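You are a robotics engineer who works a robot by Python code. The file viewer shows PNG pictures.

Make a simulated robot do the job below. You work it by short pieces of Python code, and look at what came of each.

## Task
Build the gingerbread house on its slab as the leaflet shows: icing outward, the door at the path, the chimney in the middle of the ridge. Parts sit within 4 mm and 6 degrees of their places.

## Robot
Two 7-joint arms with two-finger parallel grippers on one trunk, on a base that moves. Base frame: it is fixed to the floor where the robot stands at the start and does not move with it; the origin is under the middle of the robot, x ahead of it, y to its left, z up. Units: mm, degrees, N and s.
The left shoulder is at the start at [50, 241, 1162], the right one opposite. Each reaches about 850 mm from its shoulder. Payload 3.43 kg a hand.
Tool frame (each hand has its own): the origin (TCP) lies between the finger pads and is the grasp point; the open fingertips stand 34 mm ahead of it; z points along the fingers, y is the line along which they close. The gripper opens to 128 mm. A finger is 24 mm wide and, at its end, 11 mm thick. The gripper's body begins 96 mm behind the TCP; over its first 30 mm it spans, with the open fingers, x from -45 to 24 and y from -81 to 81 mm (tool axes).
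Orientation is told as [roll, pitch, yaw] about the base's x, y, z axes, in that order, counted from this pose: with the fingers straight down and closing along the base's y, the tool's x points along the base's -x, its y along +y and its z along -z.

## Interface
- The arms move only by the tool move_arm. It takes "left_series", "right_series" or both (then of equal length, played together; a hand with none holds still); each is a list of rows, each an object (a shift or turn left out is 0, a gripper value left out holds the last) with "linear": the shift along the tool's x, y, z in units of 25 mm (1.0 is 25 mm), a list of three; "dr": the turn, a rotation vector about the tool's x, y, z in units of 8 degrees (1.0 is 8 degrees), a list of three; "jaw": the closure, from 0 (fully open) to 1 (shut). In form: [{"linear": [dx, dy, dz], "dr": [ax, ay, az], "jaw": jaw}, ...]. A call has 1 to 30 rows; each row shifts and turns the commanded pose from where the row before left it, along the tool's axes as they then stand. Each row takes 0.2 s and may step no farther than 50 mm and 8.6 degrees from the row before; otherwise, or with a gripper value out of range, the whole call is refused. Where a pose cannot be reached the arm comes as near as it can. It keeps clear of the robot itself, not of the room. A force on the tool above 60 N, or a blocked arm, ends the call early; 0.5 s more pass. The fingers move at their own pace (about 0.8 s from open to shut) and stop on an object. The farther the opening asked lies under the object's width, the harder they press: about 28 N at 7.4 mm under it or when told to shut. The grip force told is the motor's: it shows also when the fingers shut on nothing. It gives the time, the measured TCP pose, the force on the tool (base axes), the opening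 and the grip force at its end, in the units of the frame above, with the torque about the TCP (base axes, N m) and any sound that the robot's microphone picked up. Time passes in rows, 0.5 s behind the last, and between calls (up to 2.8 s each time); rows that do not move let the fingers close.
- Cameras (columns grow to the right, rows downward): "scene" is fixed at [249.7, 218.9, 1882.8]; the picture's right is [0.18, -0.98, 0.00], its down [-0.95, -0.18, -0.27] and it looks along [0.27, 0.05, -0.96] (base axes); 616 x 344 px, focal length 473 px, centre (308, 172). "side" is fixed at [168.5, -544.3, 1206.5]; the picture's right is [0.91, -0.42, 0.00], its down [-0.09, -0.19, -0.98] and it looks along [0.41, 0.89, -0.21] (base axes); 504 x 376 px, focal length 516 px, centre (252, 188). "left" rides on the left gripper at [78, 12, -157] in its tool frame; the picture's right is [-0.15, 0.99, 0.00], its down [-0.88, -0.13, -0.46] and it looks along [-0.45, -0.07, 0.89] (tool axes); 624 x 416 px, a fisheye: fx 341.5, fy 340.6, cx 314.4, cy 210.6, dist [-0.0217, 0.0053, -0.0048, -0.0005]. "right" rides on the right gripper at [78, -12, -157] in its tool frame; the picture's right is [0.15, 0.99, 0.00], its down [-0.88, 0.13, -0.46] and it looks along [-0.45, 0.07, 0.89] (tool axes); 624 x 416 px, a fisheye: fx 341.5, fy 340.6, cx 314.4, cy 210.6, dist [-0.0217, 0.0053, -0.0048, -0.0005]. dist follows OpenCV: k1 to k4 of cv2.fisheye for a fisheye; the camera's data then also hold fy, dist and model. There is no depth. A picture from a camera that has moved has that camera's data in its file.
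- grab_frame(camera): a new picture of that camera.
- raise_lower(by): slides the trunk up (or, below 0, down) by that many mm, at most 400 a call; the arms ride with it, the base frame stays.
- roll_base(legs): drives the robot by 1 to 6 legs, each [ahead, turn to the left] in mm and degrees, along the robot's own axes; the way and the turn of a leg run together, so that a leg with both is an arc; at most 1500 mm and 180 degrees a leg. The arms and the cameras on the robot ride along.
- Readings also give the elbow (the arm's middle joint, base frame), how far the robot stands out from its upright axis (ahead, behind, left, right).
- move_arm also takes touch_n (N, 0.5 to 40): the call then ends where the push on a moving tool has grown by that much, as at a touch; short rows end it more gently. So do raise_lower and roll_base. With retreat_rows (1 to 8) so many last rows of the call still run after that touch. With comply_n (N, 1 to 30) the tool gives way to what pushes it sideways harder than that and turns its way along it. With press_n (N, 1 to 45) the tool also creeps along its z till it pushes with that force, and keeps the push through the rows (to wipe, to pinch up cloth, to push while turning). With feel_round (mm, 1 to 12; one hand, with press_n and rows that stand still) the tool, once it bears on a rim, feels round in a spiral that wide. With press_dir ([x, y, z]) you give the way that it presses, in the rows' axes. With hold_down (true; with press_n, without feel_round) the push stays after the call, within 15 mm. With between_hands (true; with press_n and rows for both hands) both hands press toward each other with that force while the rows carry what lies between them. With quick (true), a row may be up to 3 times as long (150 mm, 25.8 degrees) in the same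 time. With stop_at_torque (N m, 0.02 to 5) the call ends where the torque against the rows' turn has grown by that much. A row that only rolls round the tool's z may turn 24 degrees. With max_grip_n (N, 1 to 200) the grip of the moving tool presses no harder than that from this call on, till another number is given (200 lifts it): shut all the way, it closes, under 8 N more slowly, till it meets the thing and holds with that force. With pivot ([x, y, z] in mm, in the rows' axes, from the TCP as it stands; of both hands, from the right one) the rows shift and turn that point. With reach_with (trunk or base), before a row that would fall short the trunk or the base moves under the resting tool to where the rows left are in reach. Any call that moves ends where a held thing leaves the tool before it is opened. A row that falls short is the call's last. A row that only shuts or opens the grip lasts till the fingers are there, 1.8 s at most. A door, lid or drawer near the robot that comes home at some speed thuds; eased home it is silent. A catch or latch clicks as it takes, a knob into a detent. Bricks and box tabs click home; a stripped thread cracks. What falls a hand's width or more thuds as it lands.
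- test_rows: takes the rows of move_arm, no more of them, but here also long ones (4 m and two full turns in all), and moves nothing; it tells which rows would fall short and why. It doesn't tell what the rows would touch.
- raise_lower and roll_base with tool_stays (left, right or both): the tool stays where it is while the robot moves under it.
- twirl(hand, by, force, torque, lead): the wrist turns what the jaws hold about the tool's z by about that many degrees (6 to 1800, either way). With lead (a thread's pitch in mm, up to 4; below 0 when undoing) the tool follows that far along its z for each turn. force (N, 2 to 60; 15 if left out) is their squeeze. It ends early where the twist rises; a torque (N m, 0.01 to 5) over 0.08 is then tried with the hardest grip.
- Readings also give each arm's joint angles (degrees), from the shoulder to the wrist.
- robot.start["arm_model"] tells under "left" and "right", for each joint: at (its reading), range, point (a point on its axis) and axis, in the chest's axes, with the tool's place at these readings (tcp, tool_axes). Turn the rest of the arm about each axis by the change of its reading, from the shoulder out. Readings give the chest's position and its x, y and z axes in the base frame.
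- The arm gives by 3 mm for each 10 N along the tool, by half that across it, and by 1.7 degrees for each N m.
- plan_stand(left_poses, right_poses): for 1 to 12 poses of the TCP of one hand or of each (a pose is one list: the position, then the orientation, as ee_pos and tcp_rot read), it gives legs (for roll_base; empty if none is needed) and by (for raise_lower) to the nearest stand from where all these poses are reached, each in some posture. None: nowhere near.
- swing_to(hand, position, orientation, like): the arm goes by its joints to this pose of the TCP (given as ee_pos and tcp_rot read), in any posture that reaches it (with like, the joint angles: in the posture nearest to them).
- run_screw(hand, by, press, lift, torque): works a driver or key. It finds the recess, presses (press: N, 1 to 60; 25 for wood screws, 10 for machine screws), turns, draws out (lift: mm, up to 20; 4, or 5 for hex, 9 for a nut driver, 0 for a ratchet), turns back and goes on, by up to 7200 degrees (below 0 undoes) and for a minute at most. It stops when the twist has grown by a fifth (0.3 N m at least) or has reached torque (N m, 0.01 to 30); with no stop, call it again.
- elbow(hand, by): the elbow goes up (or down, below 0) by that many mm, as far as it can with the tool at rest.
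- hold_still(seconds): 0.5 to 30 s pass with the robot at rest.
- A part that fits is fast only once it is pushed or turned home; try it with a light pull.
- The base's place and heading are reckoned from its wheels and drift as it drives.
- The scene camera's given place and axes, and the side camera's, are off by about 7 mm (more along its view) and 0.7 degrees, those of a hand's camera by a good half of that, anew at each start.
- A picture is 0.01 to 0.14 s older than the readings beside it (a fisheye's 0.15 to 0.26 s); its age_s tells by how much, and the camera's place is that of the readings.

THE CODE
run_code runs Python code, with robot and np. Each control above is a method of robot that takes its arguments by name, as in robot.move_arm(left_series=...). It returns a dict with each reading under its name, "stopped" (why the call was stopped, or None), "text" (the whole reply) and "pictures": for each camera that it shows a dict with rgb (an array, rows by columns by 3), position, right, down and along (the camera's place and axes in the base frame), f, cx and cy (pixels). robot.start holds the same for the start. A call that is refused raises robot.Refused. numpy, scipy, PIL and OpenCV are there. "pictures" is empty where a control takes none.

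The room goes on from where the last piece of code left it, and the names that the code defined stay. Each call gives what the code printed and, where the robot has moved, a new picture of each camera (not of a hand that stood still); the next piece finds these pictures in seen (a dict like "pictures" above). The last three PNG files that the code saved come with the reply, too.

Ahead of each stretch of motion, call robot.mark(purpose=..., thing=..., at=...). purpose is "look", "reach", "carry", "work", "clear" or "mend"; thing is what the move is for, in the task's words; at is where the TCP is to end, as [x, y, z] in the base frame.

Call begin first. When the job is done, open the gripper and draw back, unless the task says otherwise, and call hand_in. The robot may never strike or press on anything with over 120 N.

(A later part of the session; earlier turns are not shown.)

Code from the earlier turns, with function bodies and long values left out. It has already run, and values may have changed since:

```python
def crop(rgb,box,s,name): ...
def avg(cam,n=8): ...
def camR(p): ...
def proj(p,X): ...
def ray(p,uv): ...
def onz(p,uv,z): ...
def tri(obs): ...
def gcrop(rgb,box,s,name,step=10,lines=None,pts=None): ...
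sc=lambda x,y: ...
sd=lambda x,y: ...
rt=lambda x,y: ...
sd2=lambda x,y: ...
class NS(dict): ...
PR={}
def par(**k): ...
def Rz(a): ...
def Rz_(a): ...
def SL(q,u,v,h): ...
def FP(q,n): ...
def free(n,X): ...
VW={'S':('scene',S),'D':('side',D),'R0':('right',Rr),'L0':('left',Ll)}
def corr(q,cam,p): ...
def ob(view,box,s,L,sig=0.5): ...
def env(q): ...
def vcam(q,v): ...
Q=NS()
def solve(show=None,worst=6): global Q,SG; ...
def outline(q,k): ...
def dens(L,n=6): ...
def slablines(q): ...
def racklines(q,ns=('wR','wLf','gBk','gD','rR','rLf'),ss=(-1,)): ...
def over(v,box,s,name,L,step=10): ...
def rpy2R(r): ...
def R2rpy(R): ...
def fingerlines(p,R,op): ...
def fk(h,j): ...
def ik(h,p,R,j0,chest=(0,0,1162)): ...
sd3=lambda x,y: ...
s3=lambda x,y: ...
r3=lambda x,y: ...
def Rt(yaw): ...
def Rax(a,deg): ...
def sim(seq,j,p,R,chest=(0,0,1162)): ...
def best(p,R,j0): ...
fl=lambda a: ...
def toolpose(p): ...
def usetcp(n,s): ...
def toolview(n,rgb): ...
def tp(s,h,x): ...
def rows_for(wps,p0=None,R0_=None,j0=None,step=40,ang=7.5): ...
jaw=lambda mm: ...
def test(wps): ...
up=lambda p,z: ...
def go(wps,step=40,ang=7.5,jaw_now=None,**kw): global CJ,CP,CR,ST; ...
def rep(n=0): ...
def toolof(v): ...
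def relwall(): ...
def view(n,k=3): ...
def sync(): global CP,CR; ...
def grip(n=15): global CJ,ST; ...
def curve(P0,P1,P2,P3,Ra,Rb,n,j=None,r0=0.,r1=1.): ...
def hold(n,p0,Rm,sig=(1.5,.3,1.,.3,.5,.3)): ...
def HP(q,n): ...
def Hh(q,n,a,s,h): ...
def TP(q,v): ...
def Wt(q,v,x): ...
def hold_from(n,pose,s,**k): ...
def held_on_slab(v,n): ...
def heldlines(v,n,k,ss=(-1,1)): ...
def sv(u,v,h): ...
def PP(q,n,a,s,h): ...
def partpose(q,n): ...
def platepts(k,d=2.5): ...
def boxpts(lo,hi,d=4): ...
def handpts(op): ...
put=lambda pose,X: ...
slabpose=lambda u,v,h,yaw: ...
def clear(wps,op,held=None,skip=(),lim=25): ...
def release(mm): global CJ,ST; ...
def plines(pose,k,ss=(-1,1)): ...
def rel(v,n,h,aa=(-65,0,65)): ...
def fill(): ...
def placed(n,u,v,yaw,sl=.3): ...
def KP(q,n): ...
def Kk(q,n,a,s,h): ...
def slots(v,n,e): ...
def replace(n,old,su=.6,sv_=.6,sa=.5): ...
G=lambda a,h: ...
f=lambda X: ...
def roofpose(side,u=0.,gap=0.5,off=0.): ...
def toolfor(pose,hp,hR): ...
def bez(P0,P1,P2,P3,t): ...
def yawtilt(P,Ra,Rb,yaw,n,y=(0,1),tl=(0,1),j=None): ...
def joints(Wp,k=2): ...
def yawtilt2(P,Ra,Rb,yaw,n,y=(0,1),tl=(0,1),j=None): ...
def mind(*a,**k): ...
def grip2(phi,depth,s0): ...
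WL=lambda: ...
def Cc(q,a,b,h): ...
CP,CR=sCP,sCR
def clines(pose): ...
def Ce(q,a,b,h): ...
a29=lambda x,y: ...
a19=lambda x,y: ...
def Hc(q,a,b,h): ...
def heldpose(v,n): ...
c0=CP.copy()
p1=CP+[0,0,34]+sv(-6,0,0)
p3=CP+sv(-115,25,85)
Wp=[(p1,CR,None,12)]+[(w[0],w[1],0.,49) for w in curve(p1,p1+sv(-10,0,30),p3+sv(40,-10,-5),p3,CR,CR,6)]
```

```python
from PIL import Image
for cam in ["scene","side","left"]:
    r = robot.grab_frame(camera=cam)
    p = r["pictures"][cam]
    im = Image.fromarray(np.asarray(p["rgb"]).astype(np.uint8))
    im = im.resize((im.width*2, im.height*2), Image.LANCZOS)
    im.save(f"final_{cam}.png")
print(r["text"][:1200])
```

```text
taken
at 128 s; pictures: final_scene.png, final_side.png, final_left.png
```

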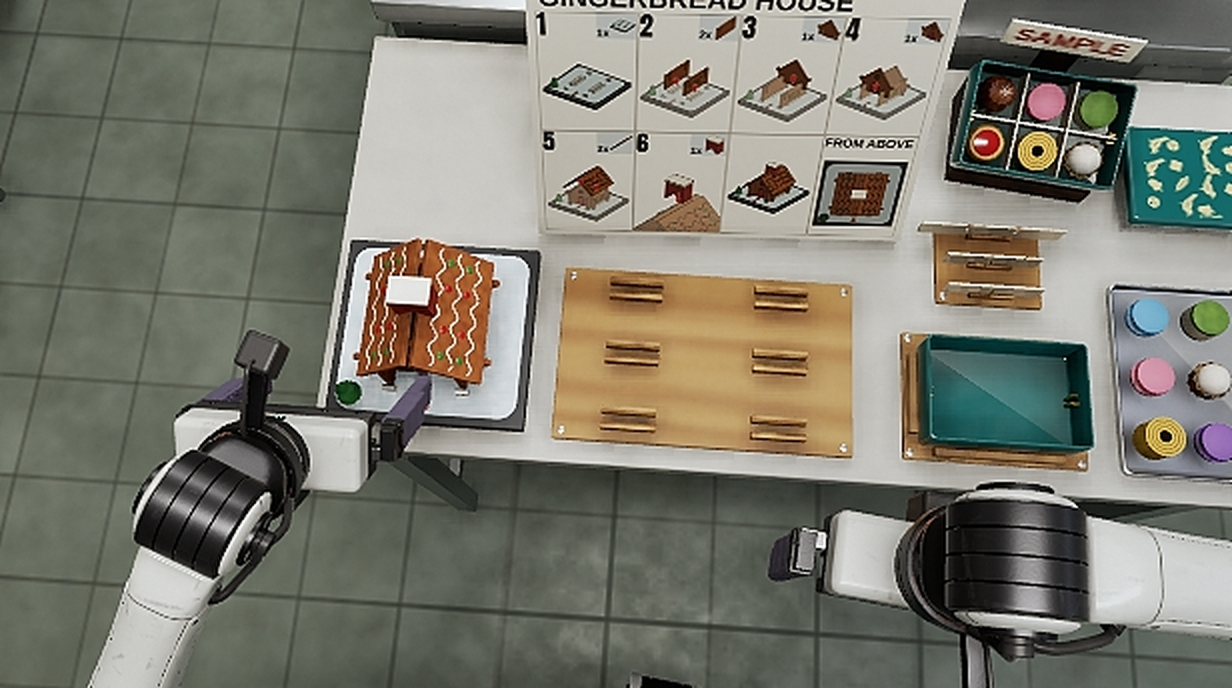

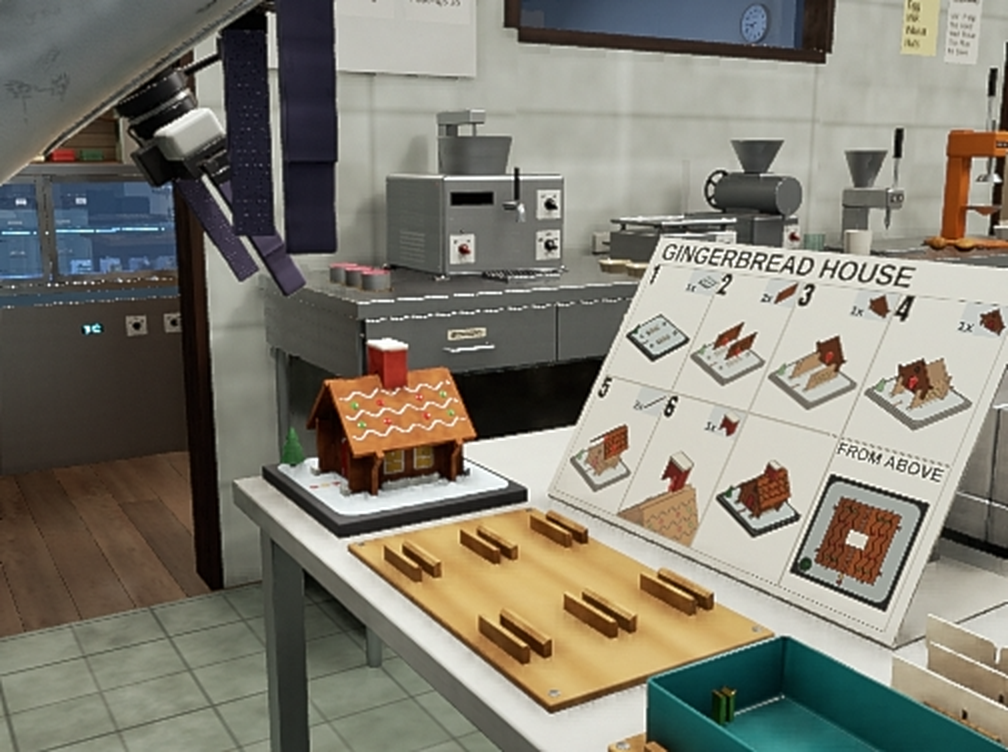

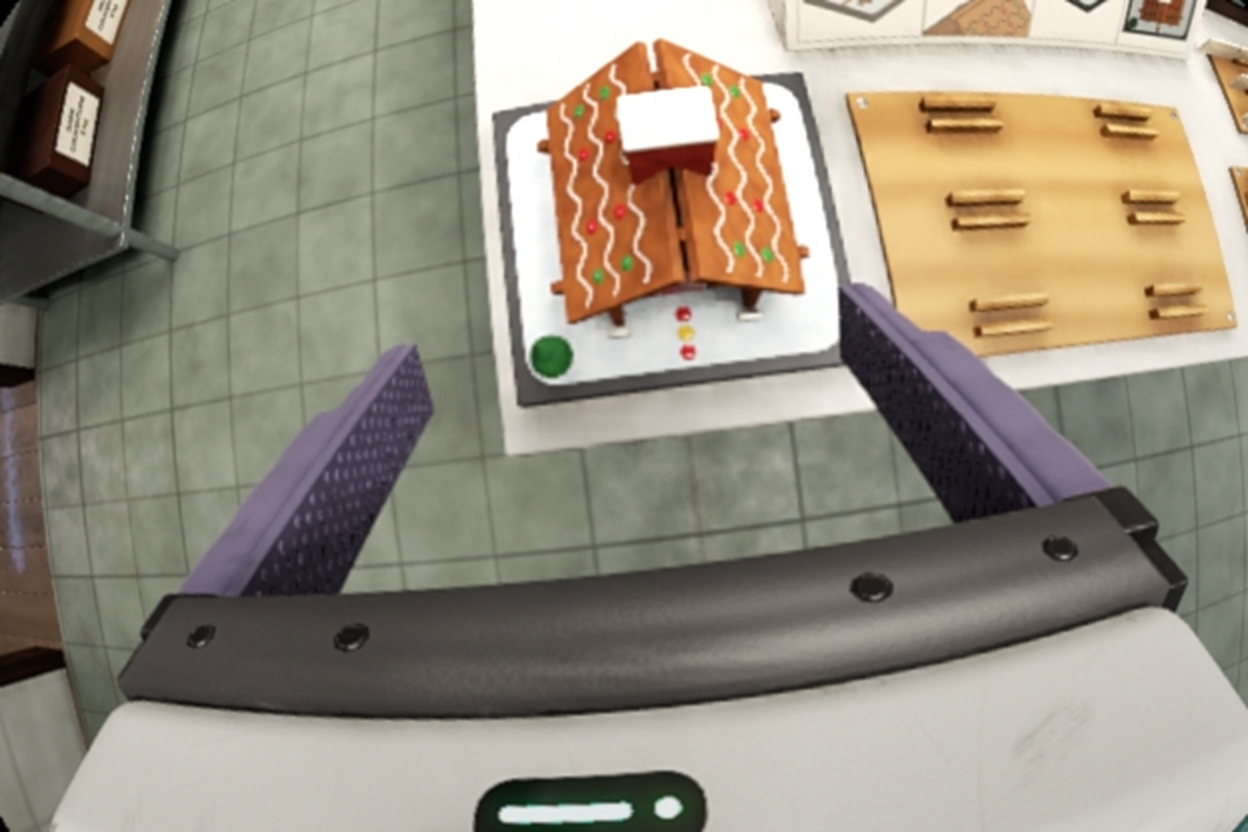

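Request:
hand_in()

```text
Handed in.
```

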